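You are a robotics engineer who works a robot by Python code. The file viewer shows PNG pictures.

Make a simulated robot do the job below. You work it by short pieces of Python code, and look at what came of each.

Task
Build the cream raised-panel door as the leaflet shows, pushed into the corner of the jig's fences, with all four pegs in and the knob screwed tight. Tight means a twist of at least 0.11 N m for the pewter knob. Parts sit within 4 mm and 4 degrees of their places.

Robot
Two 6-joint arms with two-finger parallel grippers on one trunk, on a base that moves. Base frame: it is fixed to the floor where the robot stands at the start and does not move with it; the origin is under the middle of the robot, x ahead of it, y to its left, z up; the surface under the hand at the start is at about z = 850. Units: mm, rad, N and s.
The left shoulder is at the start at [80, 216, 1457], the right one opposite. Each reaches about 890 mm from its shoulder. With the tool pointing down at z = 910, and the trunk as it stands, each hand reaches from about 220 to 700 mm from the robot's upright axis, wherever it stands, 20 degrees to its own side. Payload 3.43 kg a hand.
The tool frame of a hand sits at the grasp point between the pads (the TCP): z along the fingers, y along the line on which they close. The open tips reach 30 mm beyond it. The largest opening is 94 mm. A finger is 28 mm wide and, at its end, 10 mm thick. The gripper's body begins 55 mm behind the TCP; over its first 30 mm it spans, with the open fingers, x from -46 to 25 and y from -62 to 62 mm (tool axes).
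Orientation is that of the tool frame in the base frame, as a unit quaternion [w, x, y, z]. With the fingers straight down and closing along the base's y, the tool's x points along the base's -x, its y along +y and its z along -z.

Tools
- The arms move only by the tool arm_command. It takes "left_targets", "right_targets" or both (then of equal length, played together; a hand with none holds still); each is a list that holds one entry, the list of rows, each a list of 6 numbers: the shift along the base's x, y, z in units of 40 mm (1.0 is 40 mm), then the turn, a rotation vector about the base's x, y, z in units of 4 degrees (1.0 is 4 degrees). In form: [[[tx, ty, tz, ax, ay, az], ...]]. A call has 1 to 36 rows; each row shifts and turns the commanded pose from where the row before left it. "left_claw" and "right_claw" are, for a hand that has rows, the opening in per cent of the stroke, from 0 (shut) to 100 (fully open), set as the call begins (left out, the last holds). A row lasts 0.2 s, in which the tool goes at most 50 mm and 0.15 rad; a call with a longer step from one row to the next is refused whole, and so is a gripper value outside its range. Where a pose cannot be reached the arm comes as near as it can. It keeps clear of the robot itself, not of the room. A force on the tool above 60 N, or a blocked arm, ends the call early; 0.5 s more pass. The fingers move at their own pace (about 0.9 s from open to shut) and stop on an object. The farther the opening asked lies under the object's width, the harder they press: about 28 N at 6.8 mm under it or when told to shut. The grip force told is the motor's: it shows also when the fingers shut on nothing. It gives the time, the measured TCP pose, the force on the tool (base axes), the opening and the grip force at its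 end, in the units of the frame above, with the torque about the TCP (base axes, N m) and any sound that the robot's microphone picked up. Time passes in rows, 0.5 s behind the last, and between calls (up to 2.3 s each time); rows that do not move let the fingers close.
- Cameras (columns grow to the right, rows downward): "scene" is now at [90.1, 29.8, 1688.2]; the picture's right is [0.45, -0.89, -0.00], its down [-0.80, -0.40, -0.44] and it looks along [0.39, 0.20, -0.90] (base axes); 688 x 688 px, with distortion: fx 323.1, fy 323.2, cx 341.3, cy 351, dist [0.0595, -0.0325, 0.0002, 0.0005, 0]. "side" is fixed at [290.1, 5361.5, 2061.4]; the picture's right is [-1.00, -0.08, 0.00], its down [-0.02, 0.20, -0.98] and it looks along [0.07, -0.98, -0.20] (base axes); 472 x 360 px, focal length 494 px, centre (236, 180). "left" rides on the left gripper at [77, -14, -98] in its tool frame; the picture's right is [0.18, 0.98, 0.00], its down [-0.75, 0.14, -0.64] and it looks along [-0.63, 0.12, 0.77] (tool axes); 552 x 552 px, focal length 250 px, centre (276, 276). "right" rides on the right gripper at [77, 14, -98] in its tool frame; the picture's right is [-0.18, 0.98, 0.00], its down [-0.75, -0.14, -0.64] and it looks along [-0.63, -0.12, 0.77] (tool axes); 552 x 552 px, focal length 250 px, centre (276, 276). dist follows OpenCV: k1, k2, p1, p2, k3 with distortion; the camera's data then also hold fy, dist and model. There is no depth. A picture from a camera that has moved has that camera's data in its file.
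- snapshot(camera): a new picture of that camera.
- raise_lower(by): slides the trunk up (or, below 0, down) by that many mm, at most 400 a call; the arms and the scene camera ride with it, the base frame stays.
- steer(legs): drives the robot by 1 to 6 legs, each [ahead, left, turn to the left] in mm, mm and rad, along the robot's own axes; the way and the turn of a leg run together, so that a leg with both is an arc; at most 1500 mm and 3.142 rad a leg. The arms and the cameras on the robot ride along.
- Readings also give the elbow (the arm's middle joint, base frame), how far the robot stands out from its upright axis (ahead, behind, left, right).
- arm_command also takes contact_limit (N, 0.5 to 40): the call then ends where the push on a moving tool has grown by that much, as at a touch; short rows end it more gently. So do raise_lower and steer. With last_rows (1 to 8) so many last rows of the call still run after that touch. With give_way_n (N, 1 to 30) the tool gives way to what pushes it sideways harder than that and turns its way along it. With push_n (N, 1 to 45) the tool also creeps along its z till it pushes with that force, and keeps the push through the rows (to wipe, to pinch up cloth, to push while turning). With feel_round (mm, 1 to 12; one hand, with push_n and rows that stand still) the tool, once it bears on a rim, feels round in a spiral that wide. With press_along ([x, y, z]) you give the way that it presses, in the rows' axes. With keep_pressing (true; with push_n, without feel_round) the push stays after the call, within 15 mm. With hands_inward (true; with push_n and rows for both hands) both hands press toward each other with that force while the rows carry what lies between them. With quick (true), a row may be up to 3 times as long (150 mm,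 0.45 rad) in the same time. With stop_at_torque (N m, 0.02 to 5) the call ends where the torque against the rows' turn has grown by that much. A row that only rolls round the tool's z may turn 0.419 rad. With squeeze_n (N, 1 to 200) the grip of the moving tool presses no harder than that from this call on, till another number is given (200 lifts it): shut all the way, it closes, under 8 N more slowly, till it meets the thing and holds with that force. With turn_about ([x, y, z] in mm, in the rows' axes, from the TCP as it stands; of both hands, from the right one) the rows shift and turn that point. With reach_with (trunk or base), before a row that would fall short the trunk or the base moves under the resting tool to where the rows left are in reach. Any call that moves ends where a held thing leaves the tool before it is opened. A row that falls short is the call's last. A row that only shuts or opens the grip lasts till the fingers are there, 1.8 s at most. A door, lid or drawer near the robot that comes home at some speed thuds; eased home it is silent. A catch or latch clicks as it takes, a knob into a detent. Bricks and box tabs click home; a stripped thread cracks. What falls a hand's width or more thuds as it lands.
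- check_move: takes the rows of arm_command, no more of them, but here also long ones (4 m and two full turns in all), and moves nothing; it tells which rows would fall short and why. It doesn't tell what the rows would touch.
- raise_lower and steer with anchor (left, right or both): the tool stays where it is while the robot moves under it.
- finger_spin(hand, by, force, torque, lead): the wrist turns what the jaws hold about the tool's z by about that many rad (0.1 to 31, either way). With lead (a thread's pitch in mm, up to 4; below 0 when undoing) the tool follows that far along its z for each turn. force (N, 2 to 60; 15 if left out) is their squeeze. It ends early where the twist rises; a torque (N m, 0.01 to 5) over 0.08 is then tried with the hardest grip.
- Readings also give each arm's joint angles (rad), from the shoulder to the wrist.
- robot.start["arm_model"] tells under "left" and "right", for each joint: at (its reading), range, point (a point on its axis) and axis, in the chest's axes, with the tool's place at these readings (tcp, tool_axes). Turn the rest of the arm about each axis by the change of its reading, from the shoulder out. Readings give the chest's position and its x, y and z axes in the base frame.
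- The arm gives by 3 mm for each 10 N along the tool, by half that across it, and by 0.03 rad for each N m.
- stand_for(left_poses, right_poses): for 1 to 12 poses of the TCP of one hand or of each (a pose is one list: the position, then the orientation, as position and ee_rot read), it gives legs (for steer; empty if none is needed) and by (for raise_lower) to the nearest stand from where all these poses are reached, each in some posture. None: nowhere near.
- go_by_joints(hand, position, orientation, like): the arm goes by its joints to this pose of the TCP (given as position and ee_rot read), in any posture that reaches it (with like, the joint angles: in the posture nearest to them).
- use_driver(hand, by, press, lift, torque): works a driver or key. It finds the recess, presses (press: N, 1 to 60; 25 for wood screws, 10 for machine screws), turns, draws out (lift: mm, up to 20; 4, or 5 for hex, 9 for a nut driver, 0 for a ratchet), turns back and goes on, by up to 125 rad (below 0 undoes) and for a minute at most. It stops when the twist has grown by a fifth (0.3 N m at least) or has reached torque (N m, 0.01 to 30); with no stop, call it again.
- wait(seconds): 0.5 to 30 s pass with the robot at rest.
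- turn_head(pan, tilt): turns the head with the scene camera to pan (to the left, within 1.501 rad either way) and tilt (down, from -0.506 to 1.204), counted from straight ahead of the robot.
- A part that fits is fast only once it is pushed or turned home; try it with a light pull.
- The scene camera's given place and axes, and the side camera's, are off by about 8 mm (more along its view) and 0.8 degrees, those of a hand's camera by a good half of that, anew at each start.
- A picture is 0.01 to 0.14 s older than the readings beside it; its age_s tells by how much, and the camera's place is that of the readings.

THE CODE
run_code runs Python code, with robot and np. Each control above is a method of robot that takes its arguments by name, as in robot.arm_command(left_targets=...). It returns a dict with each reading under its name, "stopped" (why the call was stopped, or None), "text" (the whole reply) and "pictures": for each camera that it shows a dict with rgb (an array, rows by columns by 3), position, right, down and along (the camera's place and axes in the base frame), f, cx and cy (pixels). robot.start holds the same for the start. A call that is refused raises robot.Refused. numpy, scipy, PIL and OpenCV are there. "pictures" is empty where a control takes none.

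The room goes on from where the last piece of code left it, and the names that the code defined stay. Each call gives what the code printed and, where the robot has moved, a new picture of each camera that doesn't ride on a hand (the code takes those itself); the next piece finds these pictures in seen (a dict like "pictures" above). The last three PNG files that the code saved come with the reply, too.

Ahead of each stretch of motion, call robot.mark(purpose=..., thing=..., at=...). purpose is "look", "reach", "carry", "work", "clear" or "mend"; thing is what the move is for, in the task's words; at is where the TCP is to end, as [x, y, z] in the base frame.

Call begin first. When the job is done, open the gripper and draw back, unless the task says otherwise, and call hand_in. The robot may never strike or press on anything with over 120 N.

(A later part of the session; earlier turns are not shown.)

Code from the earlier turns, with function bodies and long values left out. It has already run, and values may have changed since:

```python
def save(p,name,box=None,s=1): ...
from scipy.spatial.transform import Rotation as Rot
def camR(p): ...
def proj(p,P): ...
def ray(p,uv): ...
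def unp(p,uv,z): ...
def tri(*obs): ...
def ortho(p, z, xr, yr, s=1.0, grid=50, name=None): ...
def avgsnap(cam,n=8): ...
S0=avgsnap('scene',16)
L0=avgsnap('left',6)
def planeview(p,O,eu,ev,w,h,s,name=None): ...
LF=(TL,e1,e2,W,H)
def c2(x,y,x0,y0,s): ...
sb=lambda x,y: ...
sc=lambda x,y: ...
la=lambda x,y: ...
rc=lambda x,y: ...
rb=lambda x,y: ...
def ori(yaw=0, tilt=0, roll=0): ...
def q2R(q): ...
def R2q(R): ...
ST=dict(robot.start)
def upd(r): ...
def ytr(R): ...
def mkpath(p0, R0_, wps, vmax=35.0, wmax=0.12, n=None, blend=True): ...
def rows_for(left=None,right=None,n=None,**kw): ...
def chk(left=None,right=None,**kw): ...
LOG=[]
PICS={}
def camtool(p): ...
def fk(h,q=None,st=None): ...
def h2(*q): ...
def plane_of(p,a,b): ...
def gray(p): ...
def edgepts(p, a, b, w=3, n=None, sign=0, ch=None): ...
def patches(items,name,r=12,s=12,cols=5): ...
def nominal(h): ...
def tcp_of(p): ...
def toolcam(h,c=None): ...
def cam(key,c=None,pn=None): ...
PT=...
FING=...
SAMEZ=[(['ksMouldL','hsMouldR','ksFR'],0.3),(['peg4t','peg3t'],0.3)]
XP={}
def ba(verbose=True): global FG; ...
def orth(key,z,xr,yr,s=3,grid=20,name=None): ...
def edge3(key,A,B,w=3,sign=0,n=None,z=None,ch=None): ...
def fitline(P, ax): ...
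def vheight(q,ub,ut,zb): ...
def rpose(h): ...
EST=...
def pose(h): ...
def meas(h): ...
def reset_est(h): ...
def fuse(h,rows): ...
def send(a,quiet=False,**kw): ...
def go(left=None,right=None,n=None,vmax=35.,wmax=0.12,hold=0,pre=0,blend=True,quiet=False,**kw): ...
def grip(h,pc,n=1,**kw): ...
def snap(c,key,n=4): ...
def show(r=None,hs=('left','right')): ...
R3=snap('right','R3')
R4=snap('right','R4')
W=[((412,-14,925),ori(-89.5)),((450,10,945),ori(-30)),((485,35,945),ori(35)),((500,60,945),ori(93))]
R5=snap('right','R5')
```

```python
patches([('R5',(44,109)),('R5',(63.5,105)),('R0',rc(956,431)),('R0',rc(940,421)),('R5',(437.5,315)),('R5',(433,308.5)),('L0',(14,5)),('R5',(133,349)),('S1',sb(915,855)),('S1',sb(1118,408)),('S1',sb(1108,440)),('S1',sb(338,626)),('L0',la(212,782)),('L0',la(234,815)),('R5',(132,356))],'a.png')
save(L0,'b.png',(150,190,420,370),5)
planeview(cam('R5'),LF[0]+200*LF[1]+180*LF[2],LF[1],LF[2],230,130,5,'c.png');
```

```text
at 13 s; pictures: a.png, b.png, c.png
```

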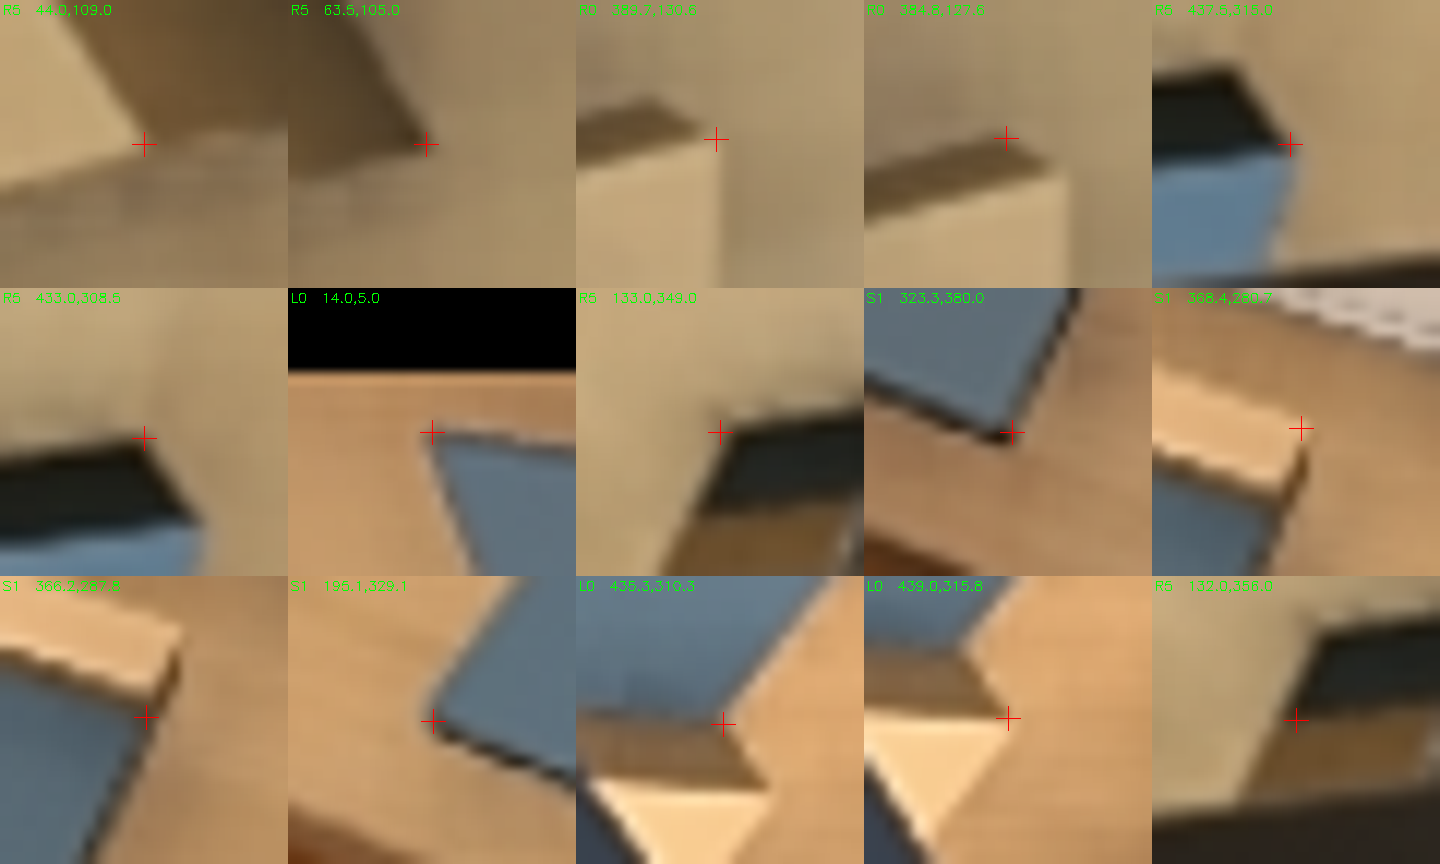

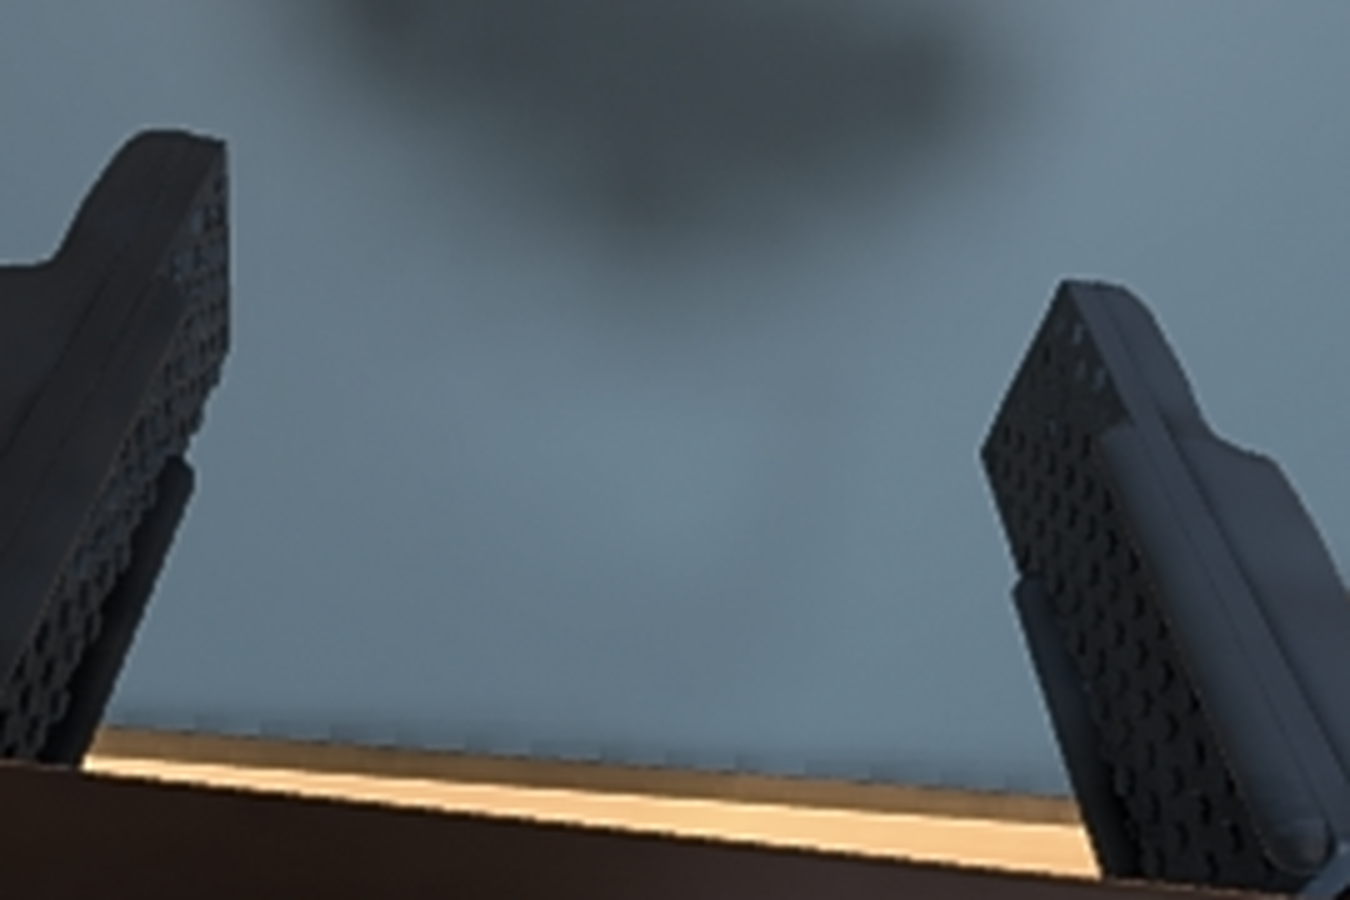

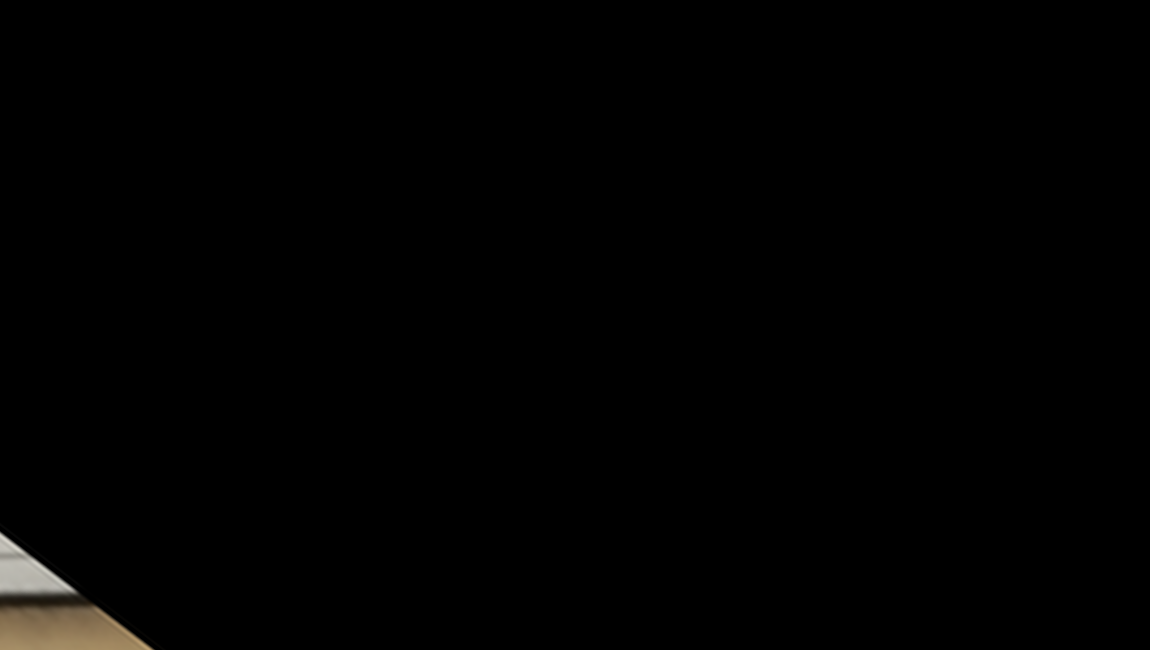

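```python
PT['rackNL']={'R5':(44,109.2),'R0':(389.8,130.5)}; PT['rackNLb']={'R5':(63.7,105.2),'R0':(384.8,127.3)}
PT['matNR']={'R5':(437.8,315.3),'L0':(13.5,4.7),'S1':(322.9,379.5)}; PT['matNRb']={'R5':(432.8,308.7)}
PT['matFRb']={'R5':(134,348.6)}
PT['sfEndO']={'L0':(439,315.9)}; PT['sfEndOb']={'L0':(435.1,310.1)}
def f5(x,y): return c2(x,y,150,190,5)
FING['left'].append((93.9,[f5(226,141),f5(230,350),f5(1063,280),f5(980,455)]))
PT['rackNL']['S0']=sc(630,362); PT['stud']['S0']=sc(501,552)
PT['ksHoleL']={'R1':(434.6,29.8),'S0':sc(312,526)}; PT['ksHoleR']={'R0':rc(192,147),'S0':sc(990,735)}
PT['knobT']={'R5':(120,287.5),'R0':rc(1383,436),'L0':(40,312.5),'S0':sc(396,230)}
PT['rBholeN']={'R0':rb(387,285),'S0':sc(1024,304)}
for n in('matNRb','matFRb','sfEndO','sfEndOb'): del PT[n]
SAMEZ[0]=(['ksMouldL','hsMouldR','ksFR','ksHoleL','ksHoleR'],0.3); SAMEZ+= [(['rackNL','rackNR'],0.3),(['rackNLb','rackNRb'],0.3)]
ba()
zt=XP['rackNLb'][2]
print(vheight(cam('R5'),(432.8,308.7),(437.8,315.3),zt),vheight(cam('R5'),(134,348.6),(131.2,355.5),zt))
```

```text
L0 pn [ 0.25 -0.16  0.12 -0.01 -0.01 -0.  ] {}
R0 pn [ 0.17  0.01 -0.03 -0.01 -0.01 -0.03] {}
R1 pn [ 0.6   0.03 -0.2   0.02  0.01 -0.05] {}
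R2 pn [-0.21  0.29  0.52 -0.01 -0.02  0.09] {}
R3 pn [-0.23  0.   -0.67 -0.    0.01 -0.01] {}
R5 pn [-0.53 -0.14  0.17 -0.01  0.01  0.02] {}
S0 pn [ 0.13  0.02  0.11  0.   -0.02 -0.  ] {'rackNL': [-0.7, 1.3]}
S1 pn [-0.16 -0.04 -0.06 -0.01  0.03  0.  ] {}
right 94.1 [-0.28 -0.33  0.12  0.51  0.17 -0.03 -0.27  0.36]
right 75.0 [ 0.11 -0.23  0.16  0.2  -0.01  0.32 -0.15 -1.01]
left 93.9 [-0.13  0.36  0.09 -0.68  0.21 -0.02 -0.13  0.06]
cost 25.889369034664544 FG [13.68  0.55 27.98]
right [-2.67 -2.73  5.97 -0.51  0.08 -0.02] +- [0.62 0.41 1.73 0.12 0.15 0.12]
left [ 5.81 -1.69  3.87  0.11  0.07  0.16] +- [0.81 0.68 1.75 0.21 0.25 0.17]
scene [ 0.31  0.54 -9.78 -0.45  0.27 -0.06] +- [4.29 4.29 4.47 0.28 0.28 0.22]
ksMouldL [469.81  69.71 870.7 ] +- [0.55 0.54 2.06]
hsMouldR [ 429.75 -151.88  870.69] +- [0.61 1.11 2.07]
stud [498.46   6.19 878.47] +- [0.65 0.54 2.09]
rackNR [ 629.47 -153.81  867.7 ] +- [0.89 0.86 2.03]
rackNRb [ 629.78 -154.07  850.14] +- [0.91 0.89 2.07]
peg4b [ 645.4  -134.99  869.33] +- [0.94 0.82 2.05]
peg4t [ 646.33 -135.32  889.85] +- [0.96 0.79 2.09]
peg3t [ 644.13 -100.62  889.86] +- [0.93 0.7  2.08]
ksFR [ 554.59 -238.24  870.72] +- [0.81 1.09 2.05]
hingeR [ 397.43 -100.11  869.45] +- [0.61 1.27 2.49]
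hingeL [395.57  67.74 870.43] +- [1.12 0.58 5.4 ]
rackNL [621.3  -13.92 867.54] +- [0.79 0.63 2.04]
rackNLb [621.13 -14.   850.28] +- [0.81 0.63 2.08]
matNR [344.85 208.66 860.62] +- [0.71 0.87 2.06]
ksHoleL [475.16  88.56 870.68] +- [0.63 0.64 2.07]
ksHoleR [ 516.44 -218.12  870.65] +- [0.77 0.99 2.07]
knobT [646.7  116.46 870.98] +- [0.96 0.77 2.12]
rBholeN [ 756.09 -179.7   850.31] +- [11.07  3.3  16.3 ]
(array([344.89, 209.56, 850.28]), np.float64(9.900000000003388), np.float64(0.5187347805860015)) (array([703.63, 233.51, 850.28]), np.float64(9.60000000000332), np.float64(0.5495767030596648))
at 13 s; pictures: none, as the robot has not moved
```

```python
q=cam('L0'); ZM=860.3
e=edgepts(L0,f5(130,729),f5(1050,795),2,sign=0); P=unp(q,e,ZM); print('far fence foot',fitline(P,0))
e=edgepts(L0,f5(130,758),f5(1050,822),2,sign=0); print('far fence top',fitline(unp(q,e,ZM+10),0))
print(vheight(q,(435.1,310.1),(439,315.9),ZM))
e=edgepts(L0,(30,7),(540,91),2); print('near edge',fitline(unp(q,e,ZM),0))
e=edgepts(L0,(17,12),(115,272),2); print('right edge',fitline(unp(q,e,ZM),1))
e=edgepts(L0,(445,298),(548,164),2); print('left edge',fitline(unp(q,e,ZM),1))
print(robot.stand_for(left_poses=[[775,490,885]+R2q(ori(-86))],right_poses=[[655,450,901]+R2q(ori(94))])['text'])
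```

```text
far fence foot {'at': np.float64(427.8), 'val': np.float64(671.26), 'deg': np.float64(3.28), 'rms': np.float64(0.75)}
far fence top {'at': np.float64(428.3), 'val': np.float64(673.36), 'deg': np.float64(3.59), 'rms': np.float64(0.24)}
(array([556.84, 640.14, 860.3 ]), np.float64(10.500000000003524), np.float64(0.09502232382928025))
near edge {'at': np.float64(388.0), 'val': np.float64(333.58), 'deg': np.float64(3.54), 'rms': np.float64(0.21)}
right edge {'at': np.float64(435.1), 'val': np.float64(213.49), 'deg': np.float64(3.48), 'rms': np.float64(0.04)}
left edge {'at': np.float64(438.4), 'val': np.float64(632.64), 'deg': np.float64(3.55), 'rms': np.float64(0.03)}
legs: [[150.0, 450.0, 0.0], [0.0, 0.0, -0.262]]
by: -100.0
at 13 s; pictures: scene, side
```

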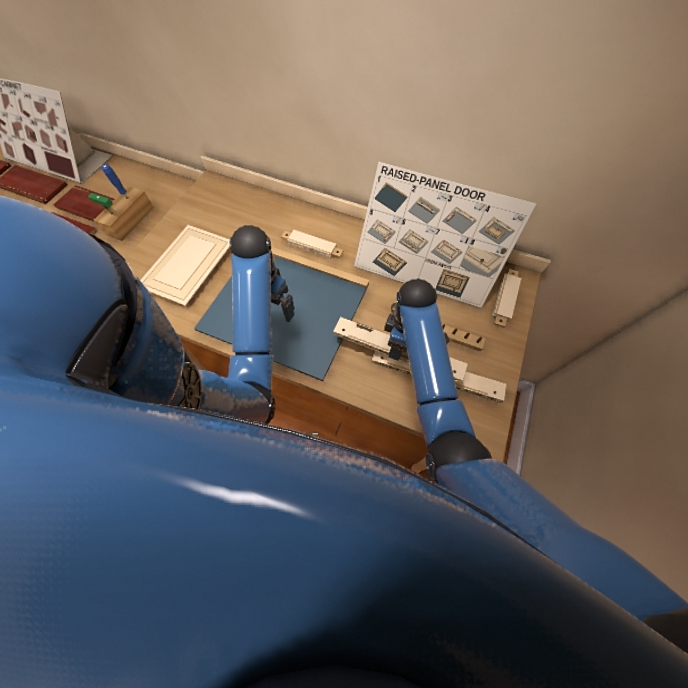

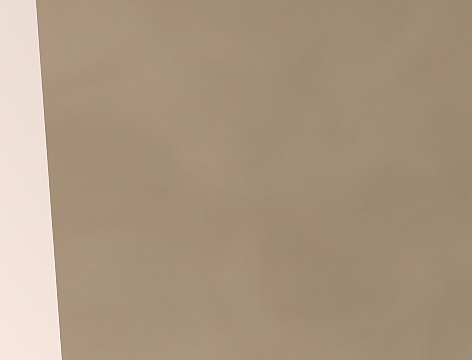

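```python
def drive(legs,**kw):
    r=upd(robot.steer(legs=legs,**kw)); LOG.append(r['text'])
    for h in EST: reset_est(h)
    show(r); print(ST['robot x, y, heading'],ST['chest position'],ST['chest axes'][0],ST['stands out']); return r
robot.mark(purpose='carry',thing='hinge stile',at=[646,445,901])
r=drive([[130,370,0]])
S3=snap('scene','S3',8); L1=snap('left','L1'); R6=snap('right','R6')
save(L1,'a.png',s=2); save(R6,'b.png',s=2); orth('S3',870,(250,900),(-100,1000),1.3,50,'c.png');
```

```text
t 16.0 stopped: None {}
  left [553.24 780.54 997.16] read [553.2, 781.5, 997.5] ytr [0.16, -0.05, -0.08] F [-0.3, 0.5, 0.9] T [-0.01, -0.01, 0.01] w 93.9 ff 0.1 chestz 1457.7
  right [627.15 444.61 944.2 ] read [627.0, 445.1, 944.9] ytr [93.29, 0.02, 0.1] F [0.1, -0.1, -2.3] T [-0.01, 0.02, -0.01] w 49.5 ff 27.7 chestz 1457.7
[128.1, 380.9, 0.003] [130.5, 383.6, 1457.7] [1.0, 0.0038, -0.0008] [553.0, 389.0, 459.0, 381.0]
at 16 s; pictures: scene, side, a.png, b.png, c.png
```

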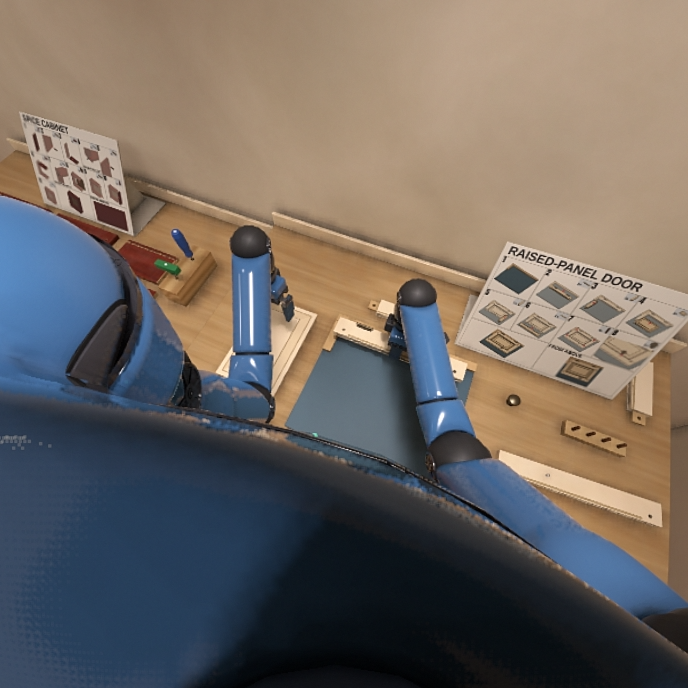

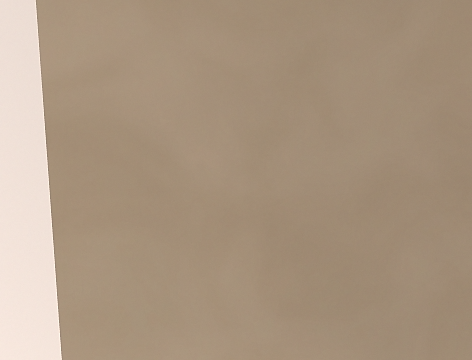

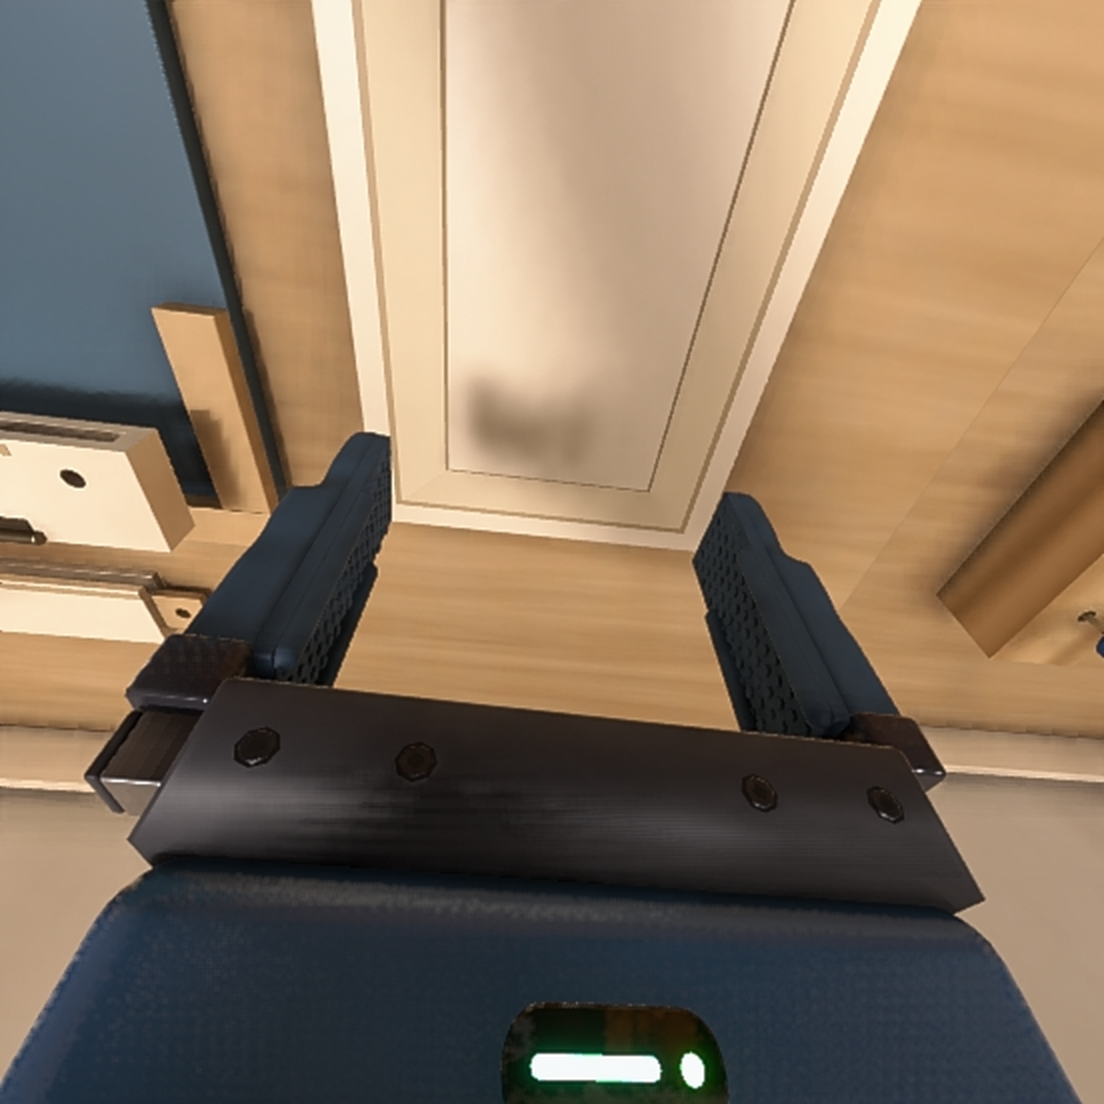

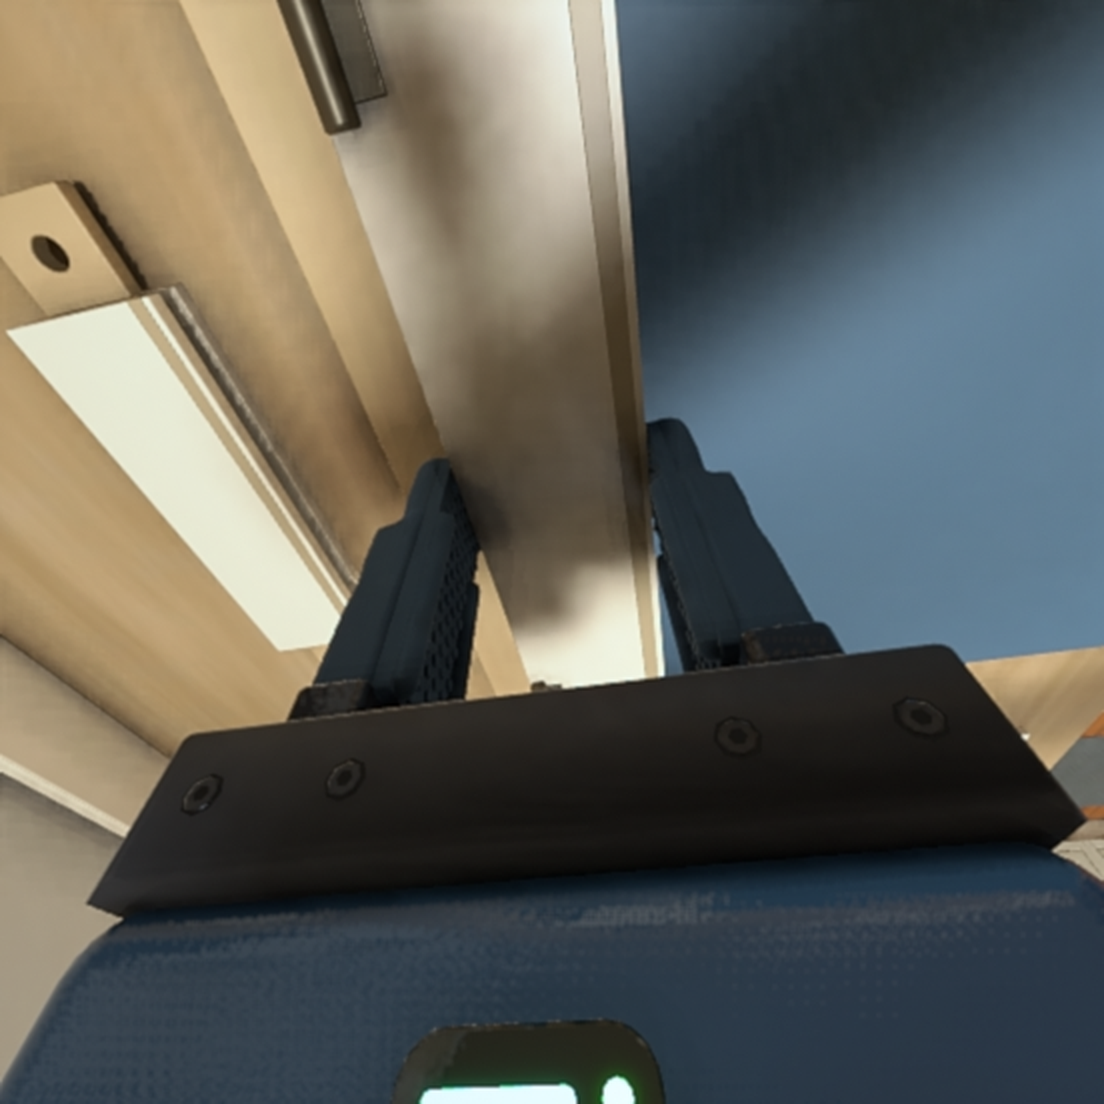

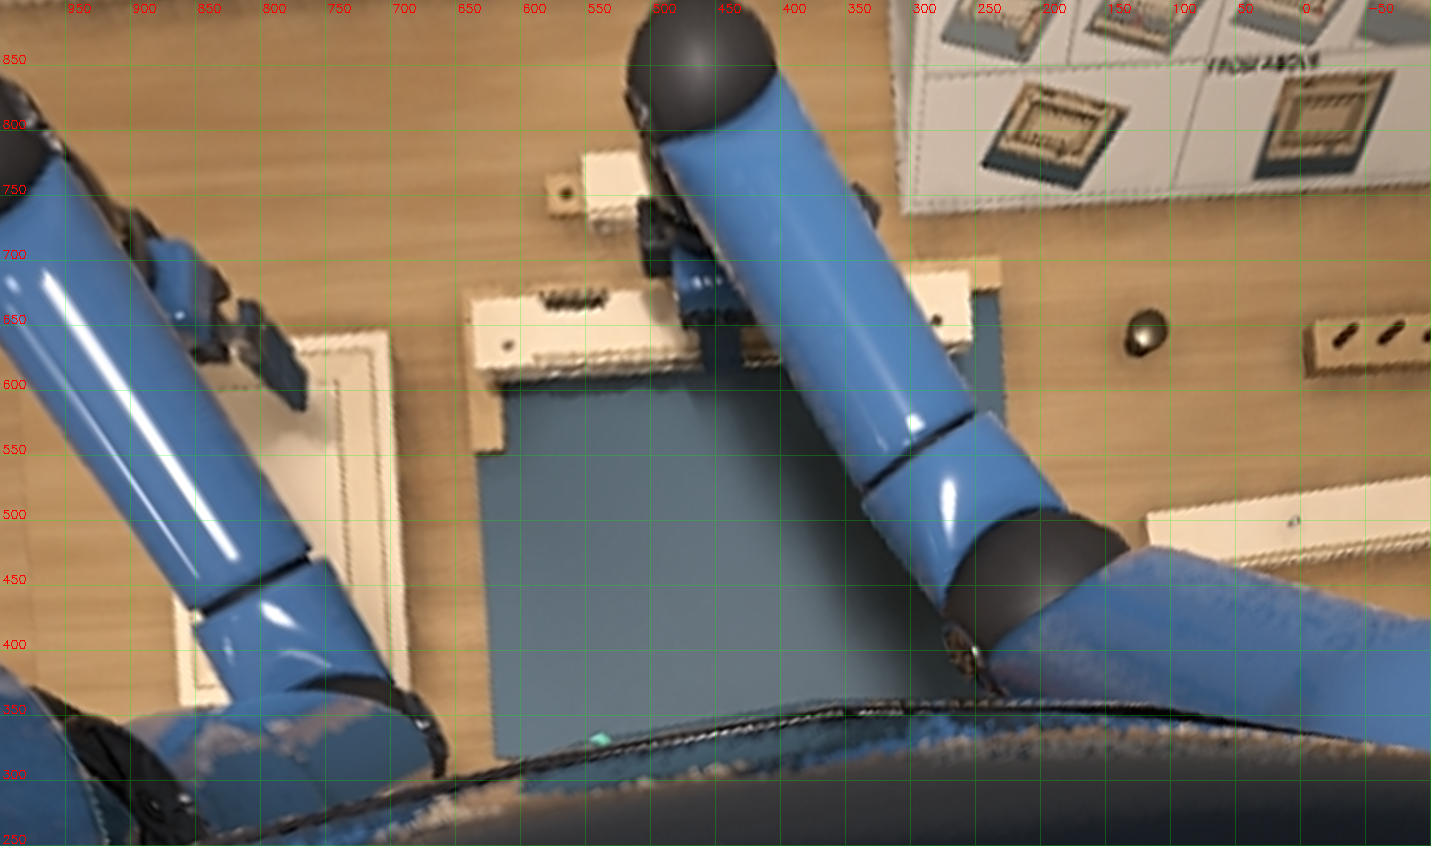

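```python
save(L1,'a.png',(0,140,150,330),7)
patches([('L1',(223.5,234.5)),('L1',(324.5,245.5)),('L0',la(520,1032)),('L0',la(895,1062)),('L0',la(885,1133)),('L1',(346,275)),('L1',(199.5,251)),('L1',(341.5,266)),('L0',la(350,1063)),('L0',la(880,1103)),
 ('L1',(114,155)),('L1',(76,153.5)),('S3',proj(cam('S3'),[556,620,870])),('L1',(92,306.5)),('S3',proj(cam('S3'),[751,565,870])),('S0',sb(750,202)),('S0',sb(981,278)),('R6',(25,126.5)),('S3',proj(cam('S3'),[475,88.5,870])),('S3',proj(cam('S3'),[516,-218,870]))],'b.png')
save(R6,'c.png',(0,70,200,340),5)
```

```text
at 16 s; pictures: a.png, b.png, c.png
```

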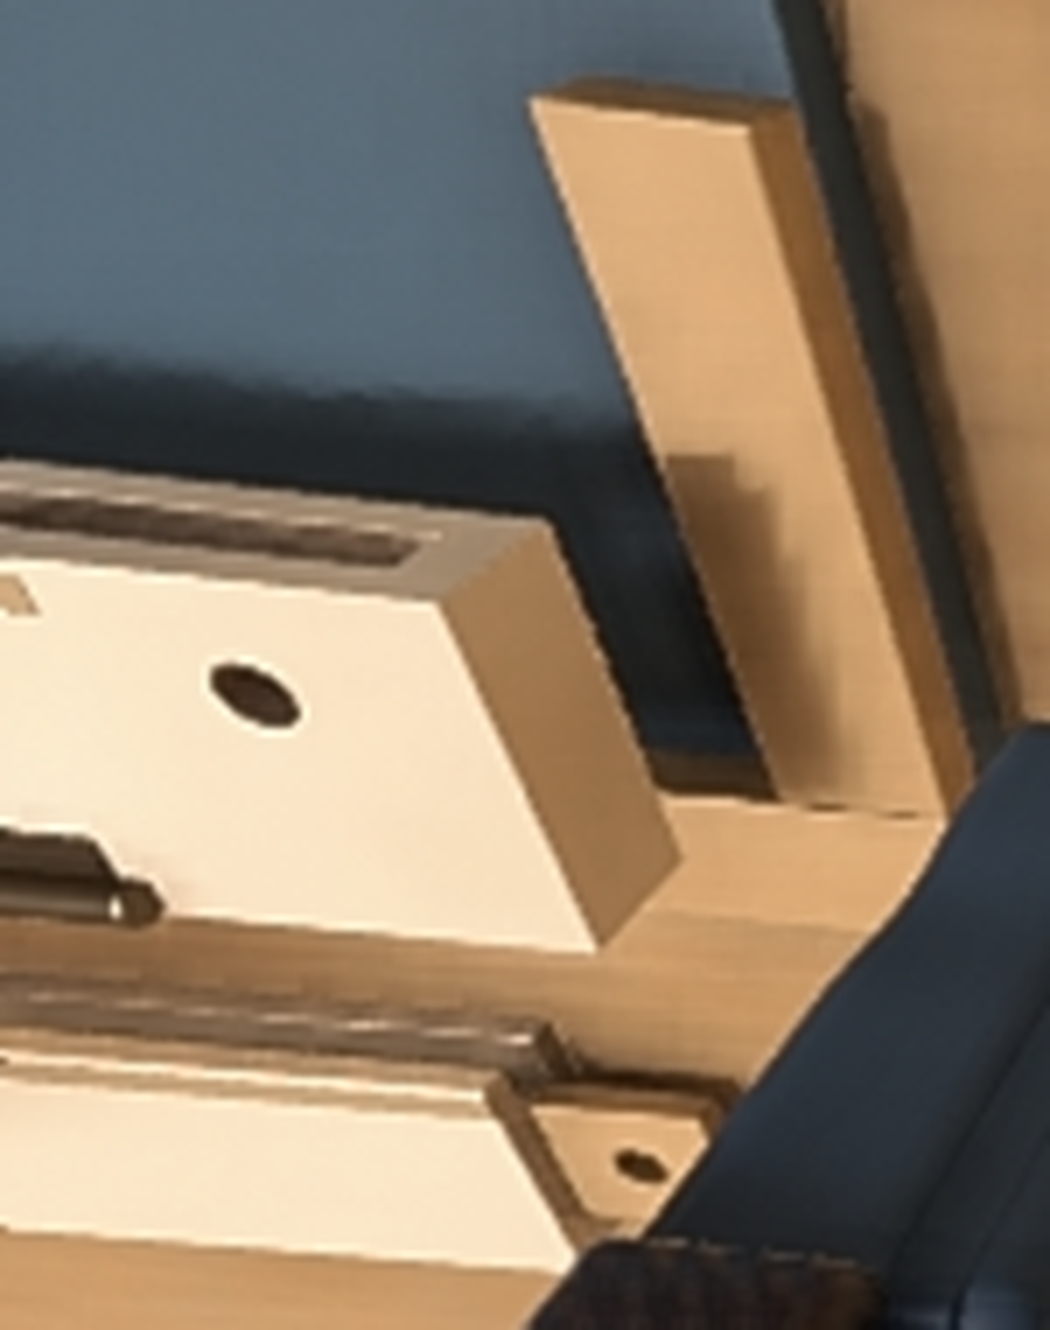

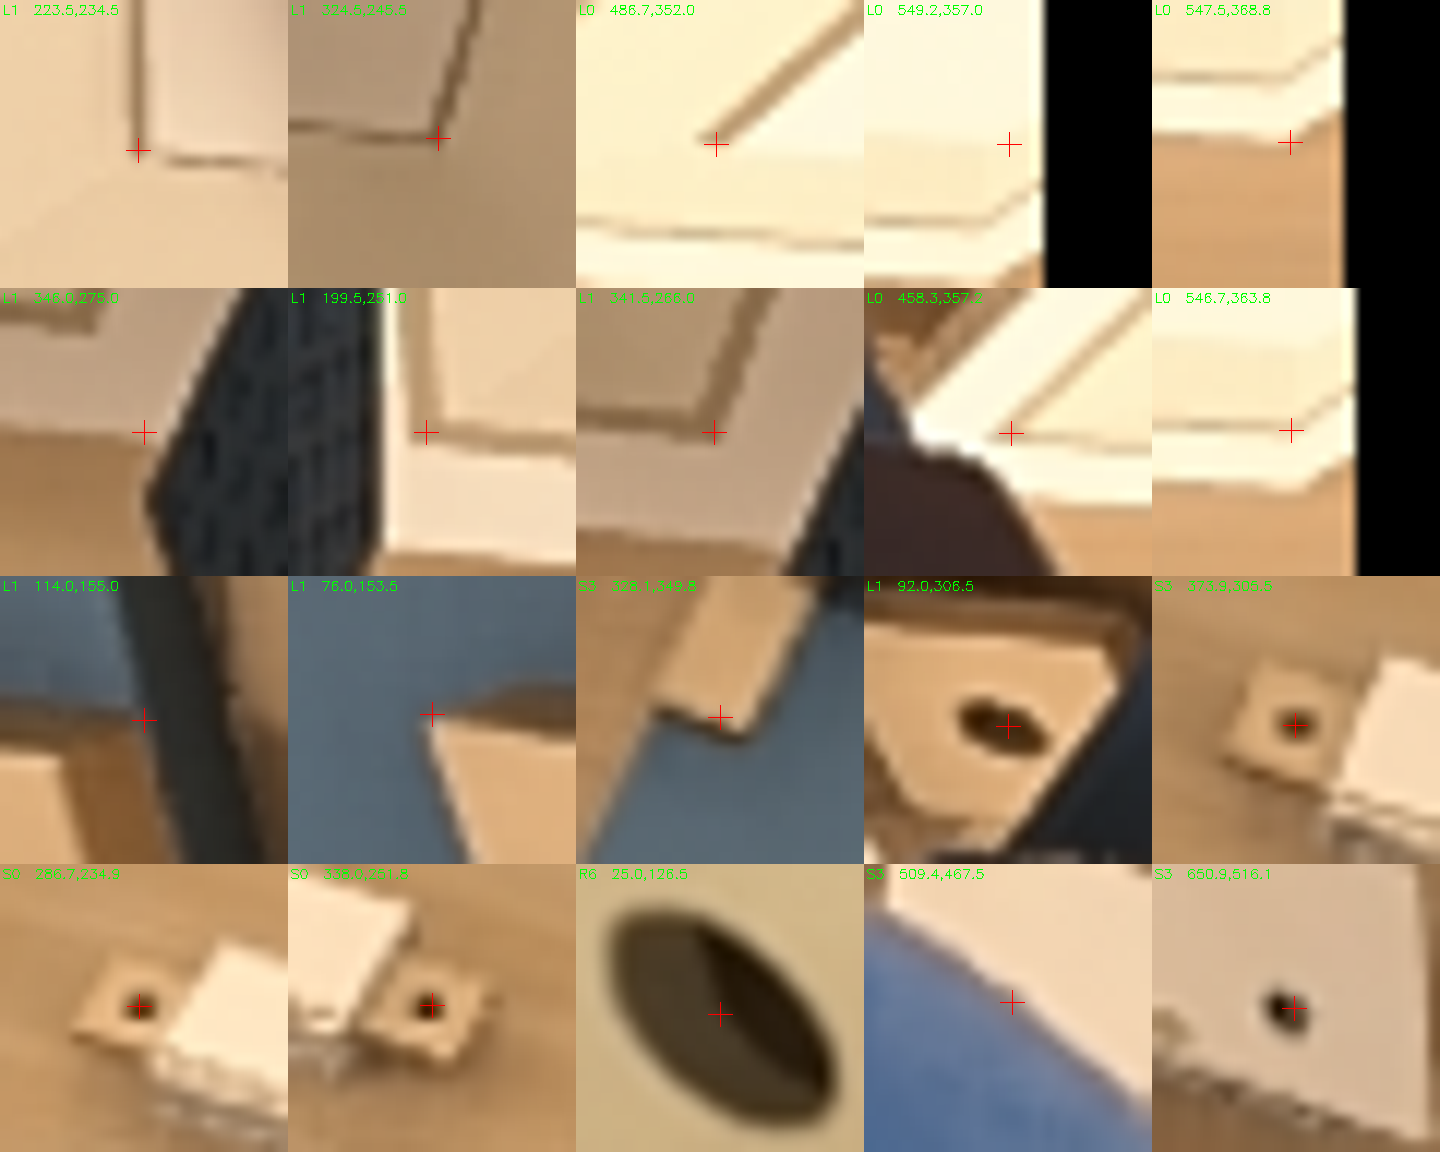

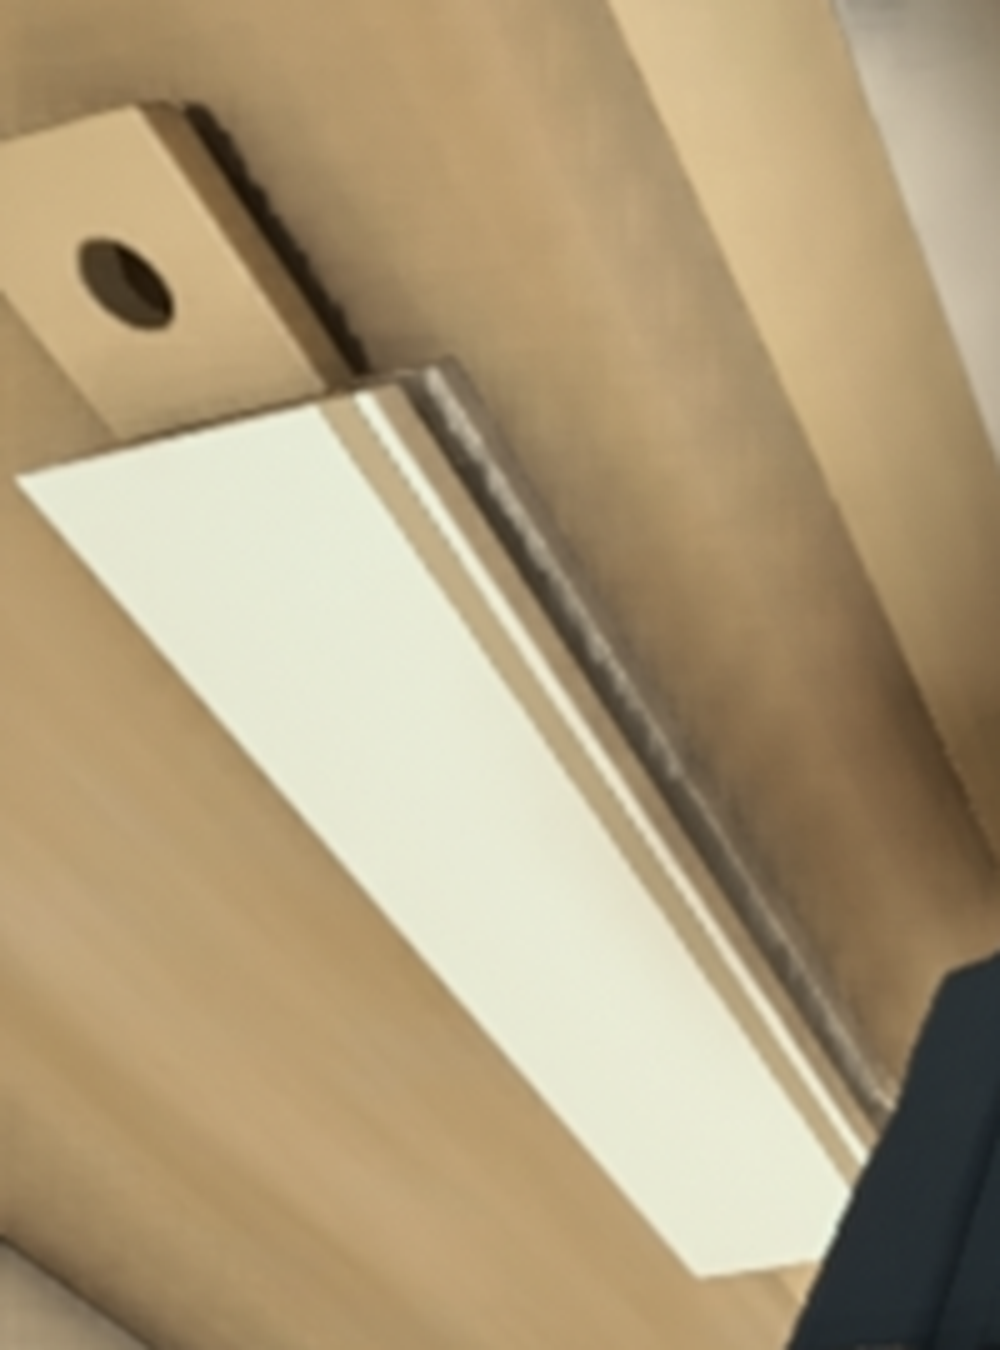

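```python
l7=lambda x,y:c2(x,y,0,140,7); r5=lambda x,y:c2(x,y,0,70,5)
PT['fieldFR']={'L1':(224.3,235.0),'L0':(488.3,352.6)}
PT['fieldFL']={'L1':(323.8,245.3),'L0':(548.5,357.2)}
PT['panFL']={'L1':(346.2,275.3),'L0':(547.8,369.2)}
PT['bevFR']={'L1':(198.6,251.7),'L0':(456.5,357.4)}
PT['bevFL']={'L1':(341.6,266.7),'L0':(546.8,364.2)}
PT['sfEndO']={'L0':(439,315.9),'L1':l7(749,126)}; PT['sfEndOb']={'L0':(435.1,310.1),'L1':(113.6,154.6)}
PT['rAholeL']={'L1':(91.6,306.6),'S3':(373.9,305.7),'S0':(286.7,235)}
PT['rAholeR']={'R6':(25.1,126.7),'S0':(337.8,251.9)}
PT['rAoutL']={'R6':r5(700,1279),'L1':l7(590,1273)}
PT['ksHoleR']['S3']=(650.2,516.4)
SAMEZ+=[(['fieldFR','fieldFL'],0.4),(['bevFR','bevFL','panFL'],0.4),(['rAholeL','rAholeR'],0.3),(['sfEndOb','matNR'],0.3)]
SAMEZ[0]=(['ksMouldL','hsMouldR','ksFR','ksHoleL','ksHoleR','rAoutL'],0.4)
ba()
q=cam('L1')
print('corner',unp(q,l7(782,801),870.5),unp(q,l7(530,100),870.5))
zs=870.6+(944.2-891.0)
print('stile end',unp(q,[l7(438,602),l7(597,953)],zs),unp(q,[l7(548,517),l7(681,858)],zs-20),'hole',unp(q,l7(255,695),zs))
```

```text
L0 pn [ 0.11  0.05 -0.34 -0.02  0.    0.01] {}
L1 pn [ 0.29 -0.17  0.26 -0.01 -0.01  0.01] {}
R0 pn [ 0.25 -0.05  0.09 -0.01 -0.01 -0.02] {}
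R1 pn [ 0.54  0.01 -0.22  0.03  0.01 -0.05] {}
R2 pn [-0.25  0.38  0.42 -0.   -0.02  0.08] {}
R3 pn [-0.23  0.05 -0.82 -0.    0.01 -0.01] {}
R5 pn [-0.58 -0.13  0.45  0.    0.01  0.02] {}
R6 pn [-0.1  -0.07  0.04  0.    0.   -0.  ] {}
S0 pn [-0.05  0.04  0.01  0.02  0.01 -0.01] {'rackNL': [-0.8, 1.4]}
S1 pn [-0.15 -0.12 -0.07 -0.02  0.03 -0.  ] {}
S3 pn [ 0.15  0.03  0.12 -0.   -0.03  0.01] {}
right 94.1 [-0.25 -0.35  0.11  0.47  0.17  0.02 -0.31  0.35]
right 75.0 [ 0.14 -0.24  0.16  0.16  0.    0.37 -0.18 -1.03]
left 93.9 [-0.1   0.08  0.05 -0.93  0.23  0.18 -0.14  0.29]
cost 32.818401026213316 FG [13.67  0.55 28.02]
right [-2.6  -2.87  6.02 -0.54  0.05 -0.06] +- [0.61 0.38 1.71 0.12 0.14 0.12]
left [ 5.53 -1.23  3.72  0.33  0.18  0.11] +- [0.73 0.45 1.73 0.13 0.2  0.12]
scene [  0.85   1.56 -12.65  -0.36   0.21  -0.13] +- [3.54 3.63 2.98 0.21 0.23 0.15]
ksMouldL [469.84  69.84 870.24] +- [0.53 0.51 1.94]
hsMouldR [ 429.84 -152.22  870.21] +- [0.6  1.   1.95]
stud [498.54   6.23 878.18] +- [0.65 0.53 2.05]
rackNR [ 629.7  -153.77  867.62] +- [0.83 0.8  1.96]
rackNRb [ 630.02 -154.03  850.05] +- [0.85 0.83 1.98]
peg4b [ 645.64 -134.94  869.25] +- [0.88 0.77 1.98]
peg4t [ 646.55 -135.29  889.76] +- [0.9  0.75 2.02]
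peg3t [ 644.32 -100.56  889.78] +- [0.87 0.67 2.02]
ksFR [ 554.88 -238.47  870.28] +- [0.77 0.95 1.94]
hingeR [ 397.45 -100.26  869.12] +- [0.59 1.26 2.45]
hingeL [395.44  67.81 869.97] +- [1.1  0.55 5.41]
rackNL [621.42 -13.8  867.48] +- [0.74 0.61 1.97]
rackNLb [621.24 -13.88 850.19] +- [0.76 0.61 1.99]
matNR [344.71 208.46 861.2 ] +- [0.69 0.81 1.89]
ksHoleL [475.21  88.77 870.17] +- [0.61 0.6  1.96]
ksHoleR [ 516.62 -218.38  870.13] +- [0.75 0.87 1.95]
knobT [646.62 116.59 871.16] +- [0.82 0.61 1.96]
rBholeN [ 753.41 -178.72  854.84] +- [10.14  3.05 14.85]
fieldFR [599.77 737.81 885.02] +- [1.06 0.83 2.05]
fieldFL [593.48 833.61 884.73] +- [1.2  1.07 2.11]
panFL [629.08 872.01 879.12] +- [1.4  1.29 2.18]
bevFR [628.76 711.85 878.42] +- [1.11 0.84 2.07]
bevFL [619.34 862.67 878.38] +- [1.34 1.22 2.16]
sfEndO [553.27 636.78 871.84] +- [0.85 0.8  1.92]
sfEndOb [553.32 636.83 861.24] +- [0.85 0.8  1.89]
rAholeL [756.82 567.14 863.17] +- [2.03 1.32 2.49]
rAholeR [769.85 377.94 863.15] +- [1.77 0.89 2.54]
rAoutL [782.73 554.67 870.13] +- [1.07 1.   1.92]
corner [656.12 617.69 870.5 ] [555.53 611.31 870.5 ]
stile end [[591.04 622.49 923.8 ]
 [640.62 624.86 923.8 ]] [[590.89 622.1  903.8 ]
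 [640.75 624.29 903.8 ]] hole [607.54 598.14 923.8 ]
at 16 s; pictures: none, as the robot has not moved
```

```python
JA=3.55; JC=np.array([656.6,617.7])
def J(u,v,z=0):
    a=np.radians(JA); return np.array([JC[0]+u*np.cos(a)-v*np.sin(a),JC[1]+u*np.sin(a)+v*np.cos(a),z])
def toJ(P):
    a=np.radians(JA); P=np.asarray(P,float); d=P[...,:2]-JC
    return np.stack([d[...,0]*np.cos(a)+d[...,1]*np.sin(a),-d[...,0]*np.sin(a)+d[...,1]*np.cos(a),P[...,2]],-1)
def FJ(h,key=None):
    a=np.radians(JA); F=np.array(ST.get(h+'_mean force',ST[h+'_force']) if key=='mean' else ST[h+'_force']); return np.array([F[0]*np.cos(a)+F[1]*np.sin(a),-F[0]*np.sin(a)+F[1]*np.cos(a),F[2]])
print(toJ(pose('right')[0]))
Rs=ori(90+JA-0.08)
go(right=[(J(-30,-185,920),Rs),(J(-30,-185,906),Rs)],vmax=15)
r=go(right=[(J(-30,-185,899),Rs)],vmax=2,contact_limit=3)
print(toJ(pose('right')[0]))
```

```text
[ -40.11 -170.93  944.2 ]
t 17.5 stopped: None {}
  right [638.16 430.37 906.91] read [638.4, 428.9, 906.9] ytr [93.34, -0.01, 0.04] F [0.1, 0.6, -2.1] T [0.0, -0.04, -0.01] w 49.5 ff 27.7 chestz 1455.9
t 18.9 stopped: stopped in row 5 (right hand): the force on the tool changed by as much as was asked; the commanded pose now lies on the row's line, as far along as the tool got {'stopped in row 5 (right hand)': "the force on the tool changed by as much as was asked; the commanded pose now lies on the row's line, as far along as the tool got"}
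  right [638.56 430.78 903.19] read [638.4, 430.8, 903.6] ytr [93.19, -0.07, 0.05] F [-1.5, 0.2, -1.2] T [0.01, -0.07, -0.03] w 49.5 ff 27.5 chestz 1455.9
[ -29.58 -185.45  903.19]
at 19 s; pictures: scene, side
```

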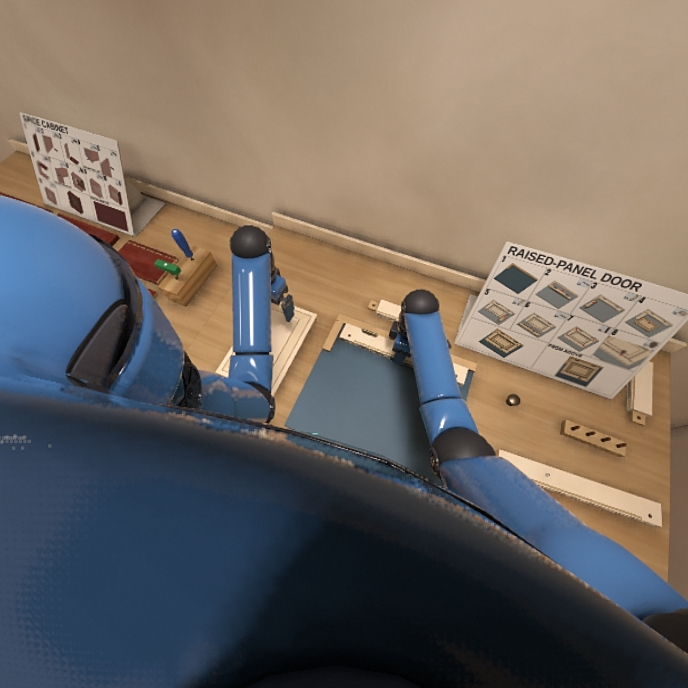

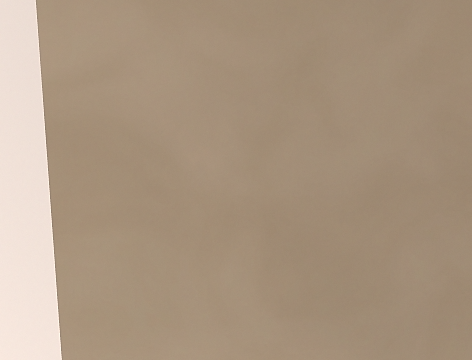

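```python
L2=snap('left','L2'); R7=snap('right','R7')
save(L2,'a.png',(0,140,150,330),7); save(R7,'b.png',s=2)
orth('L2',881,(540,700),(540,660),6,10,'c.png');
```

```text
at 19 s; pictures: a.png, b.png, c.png
```

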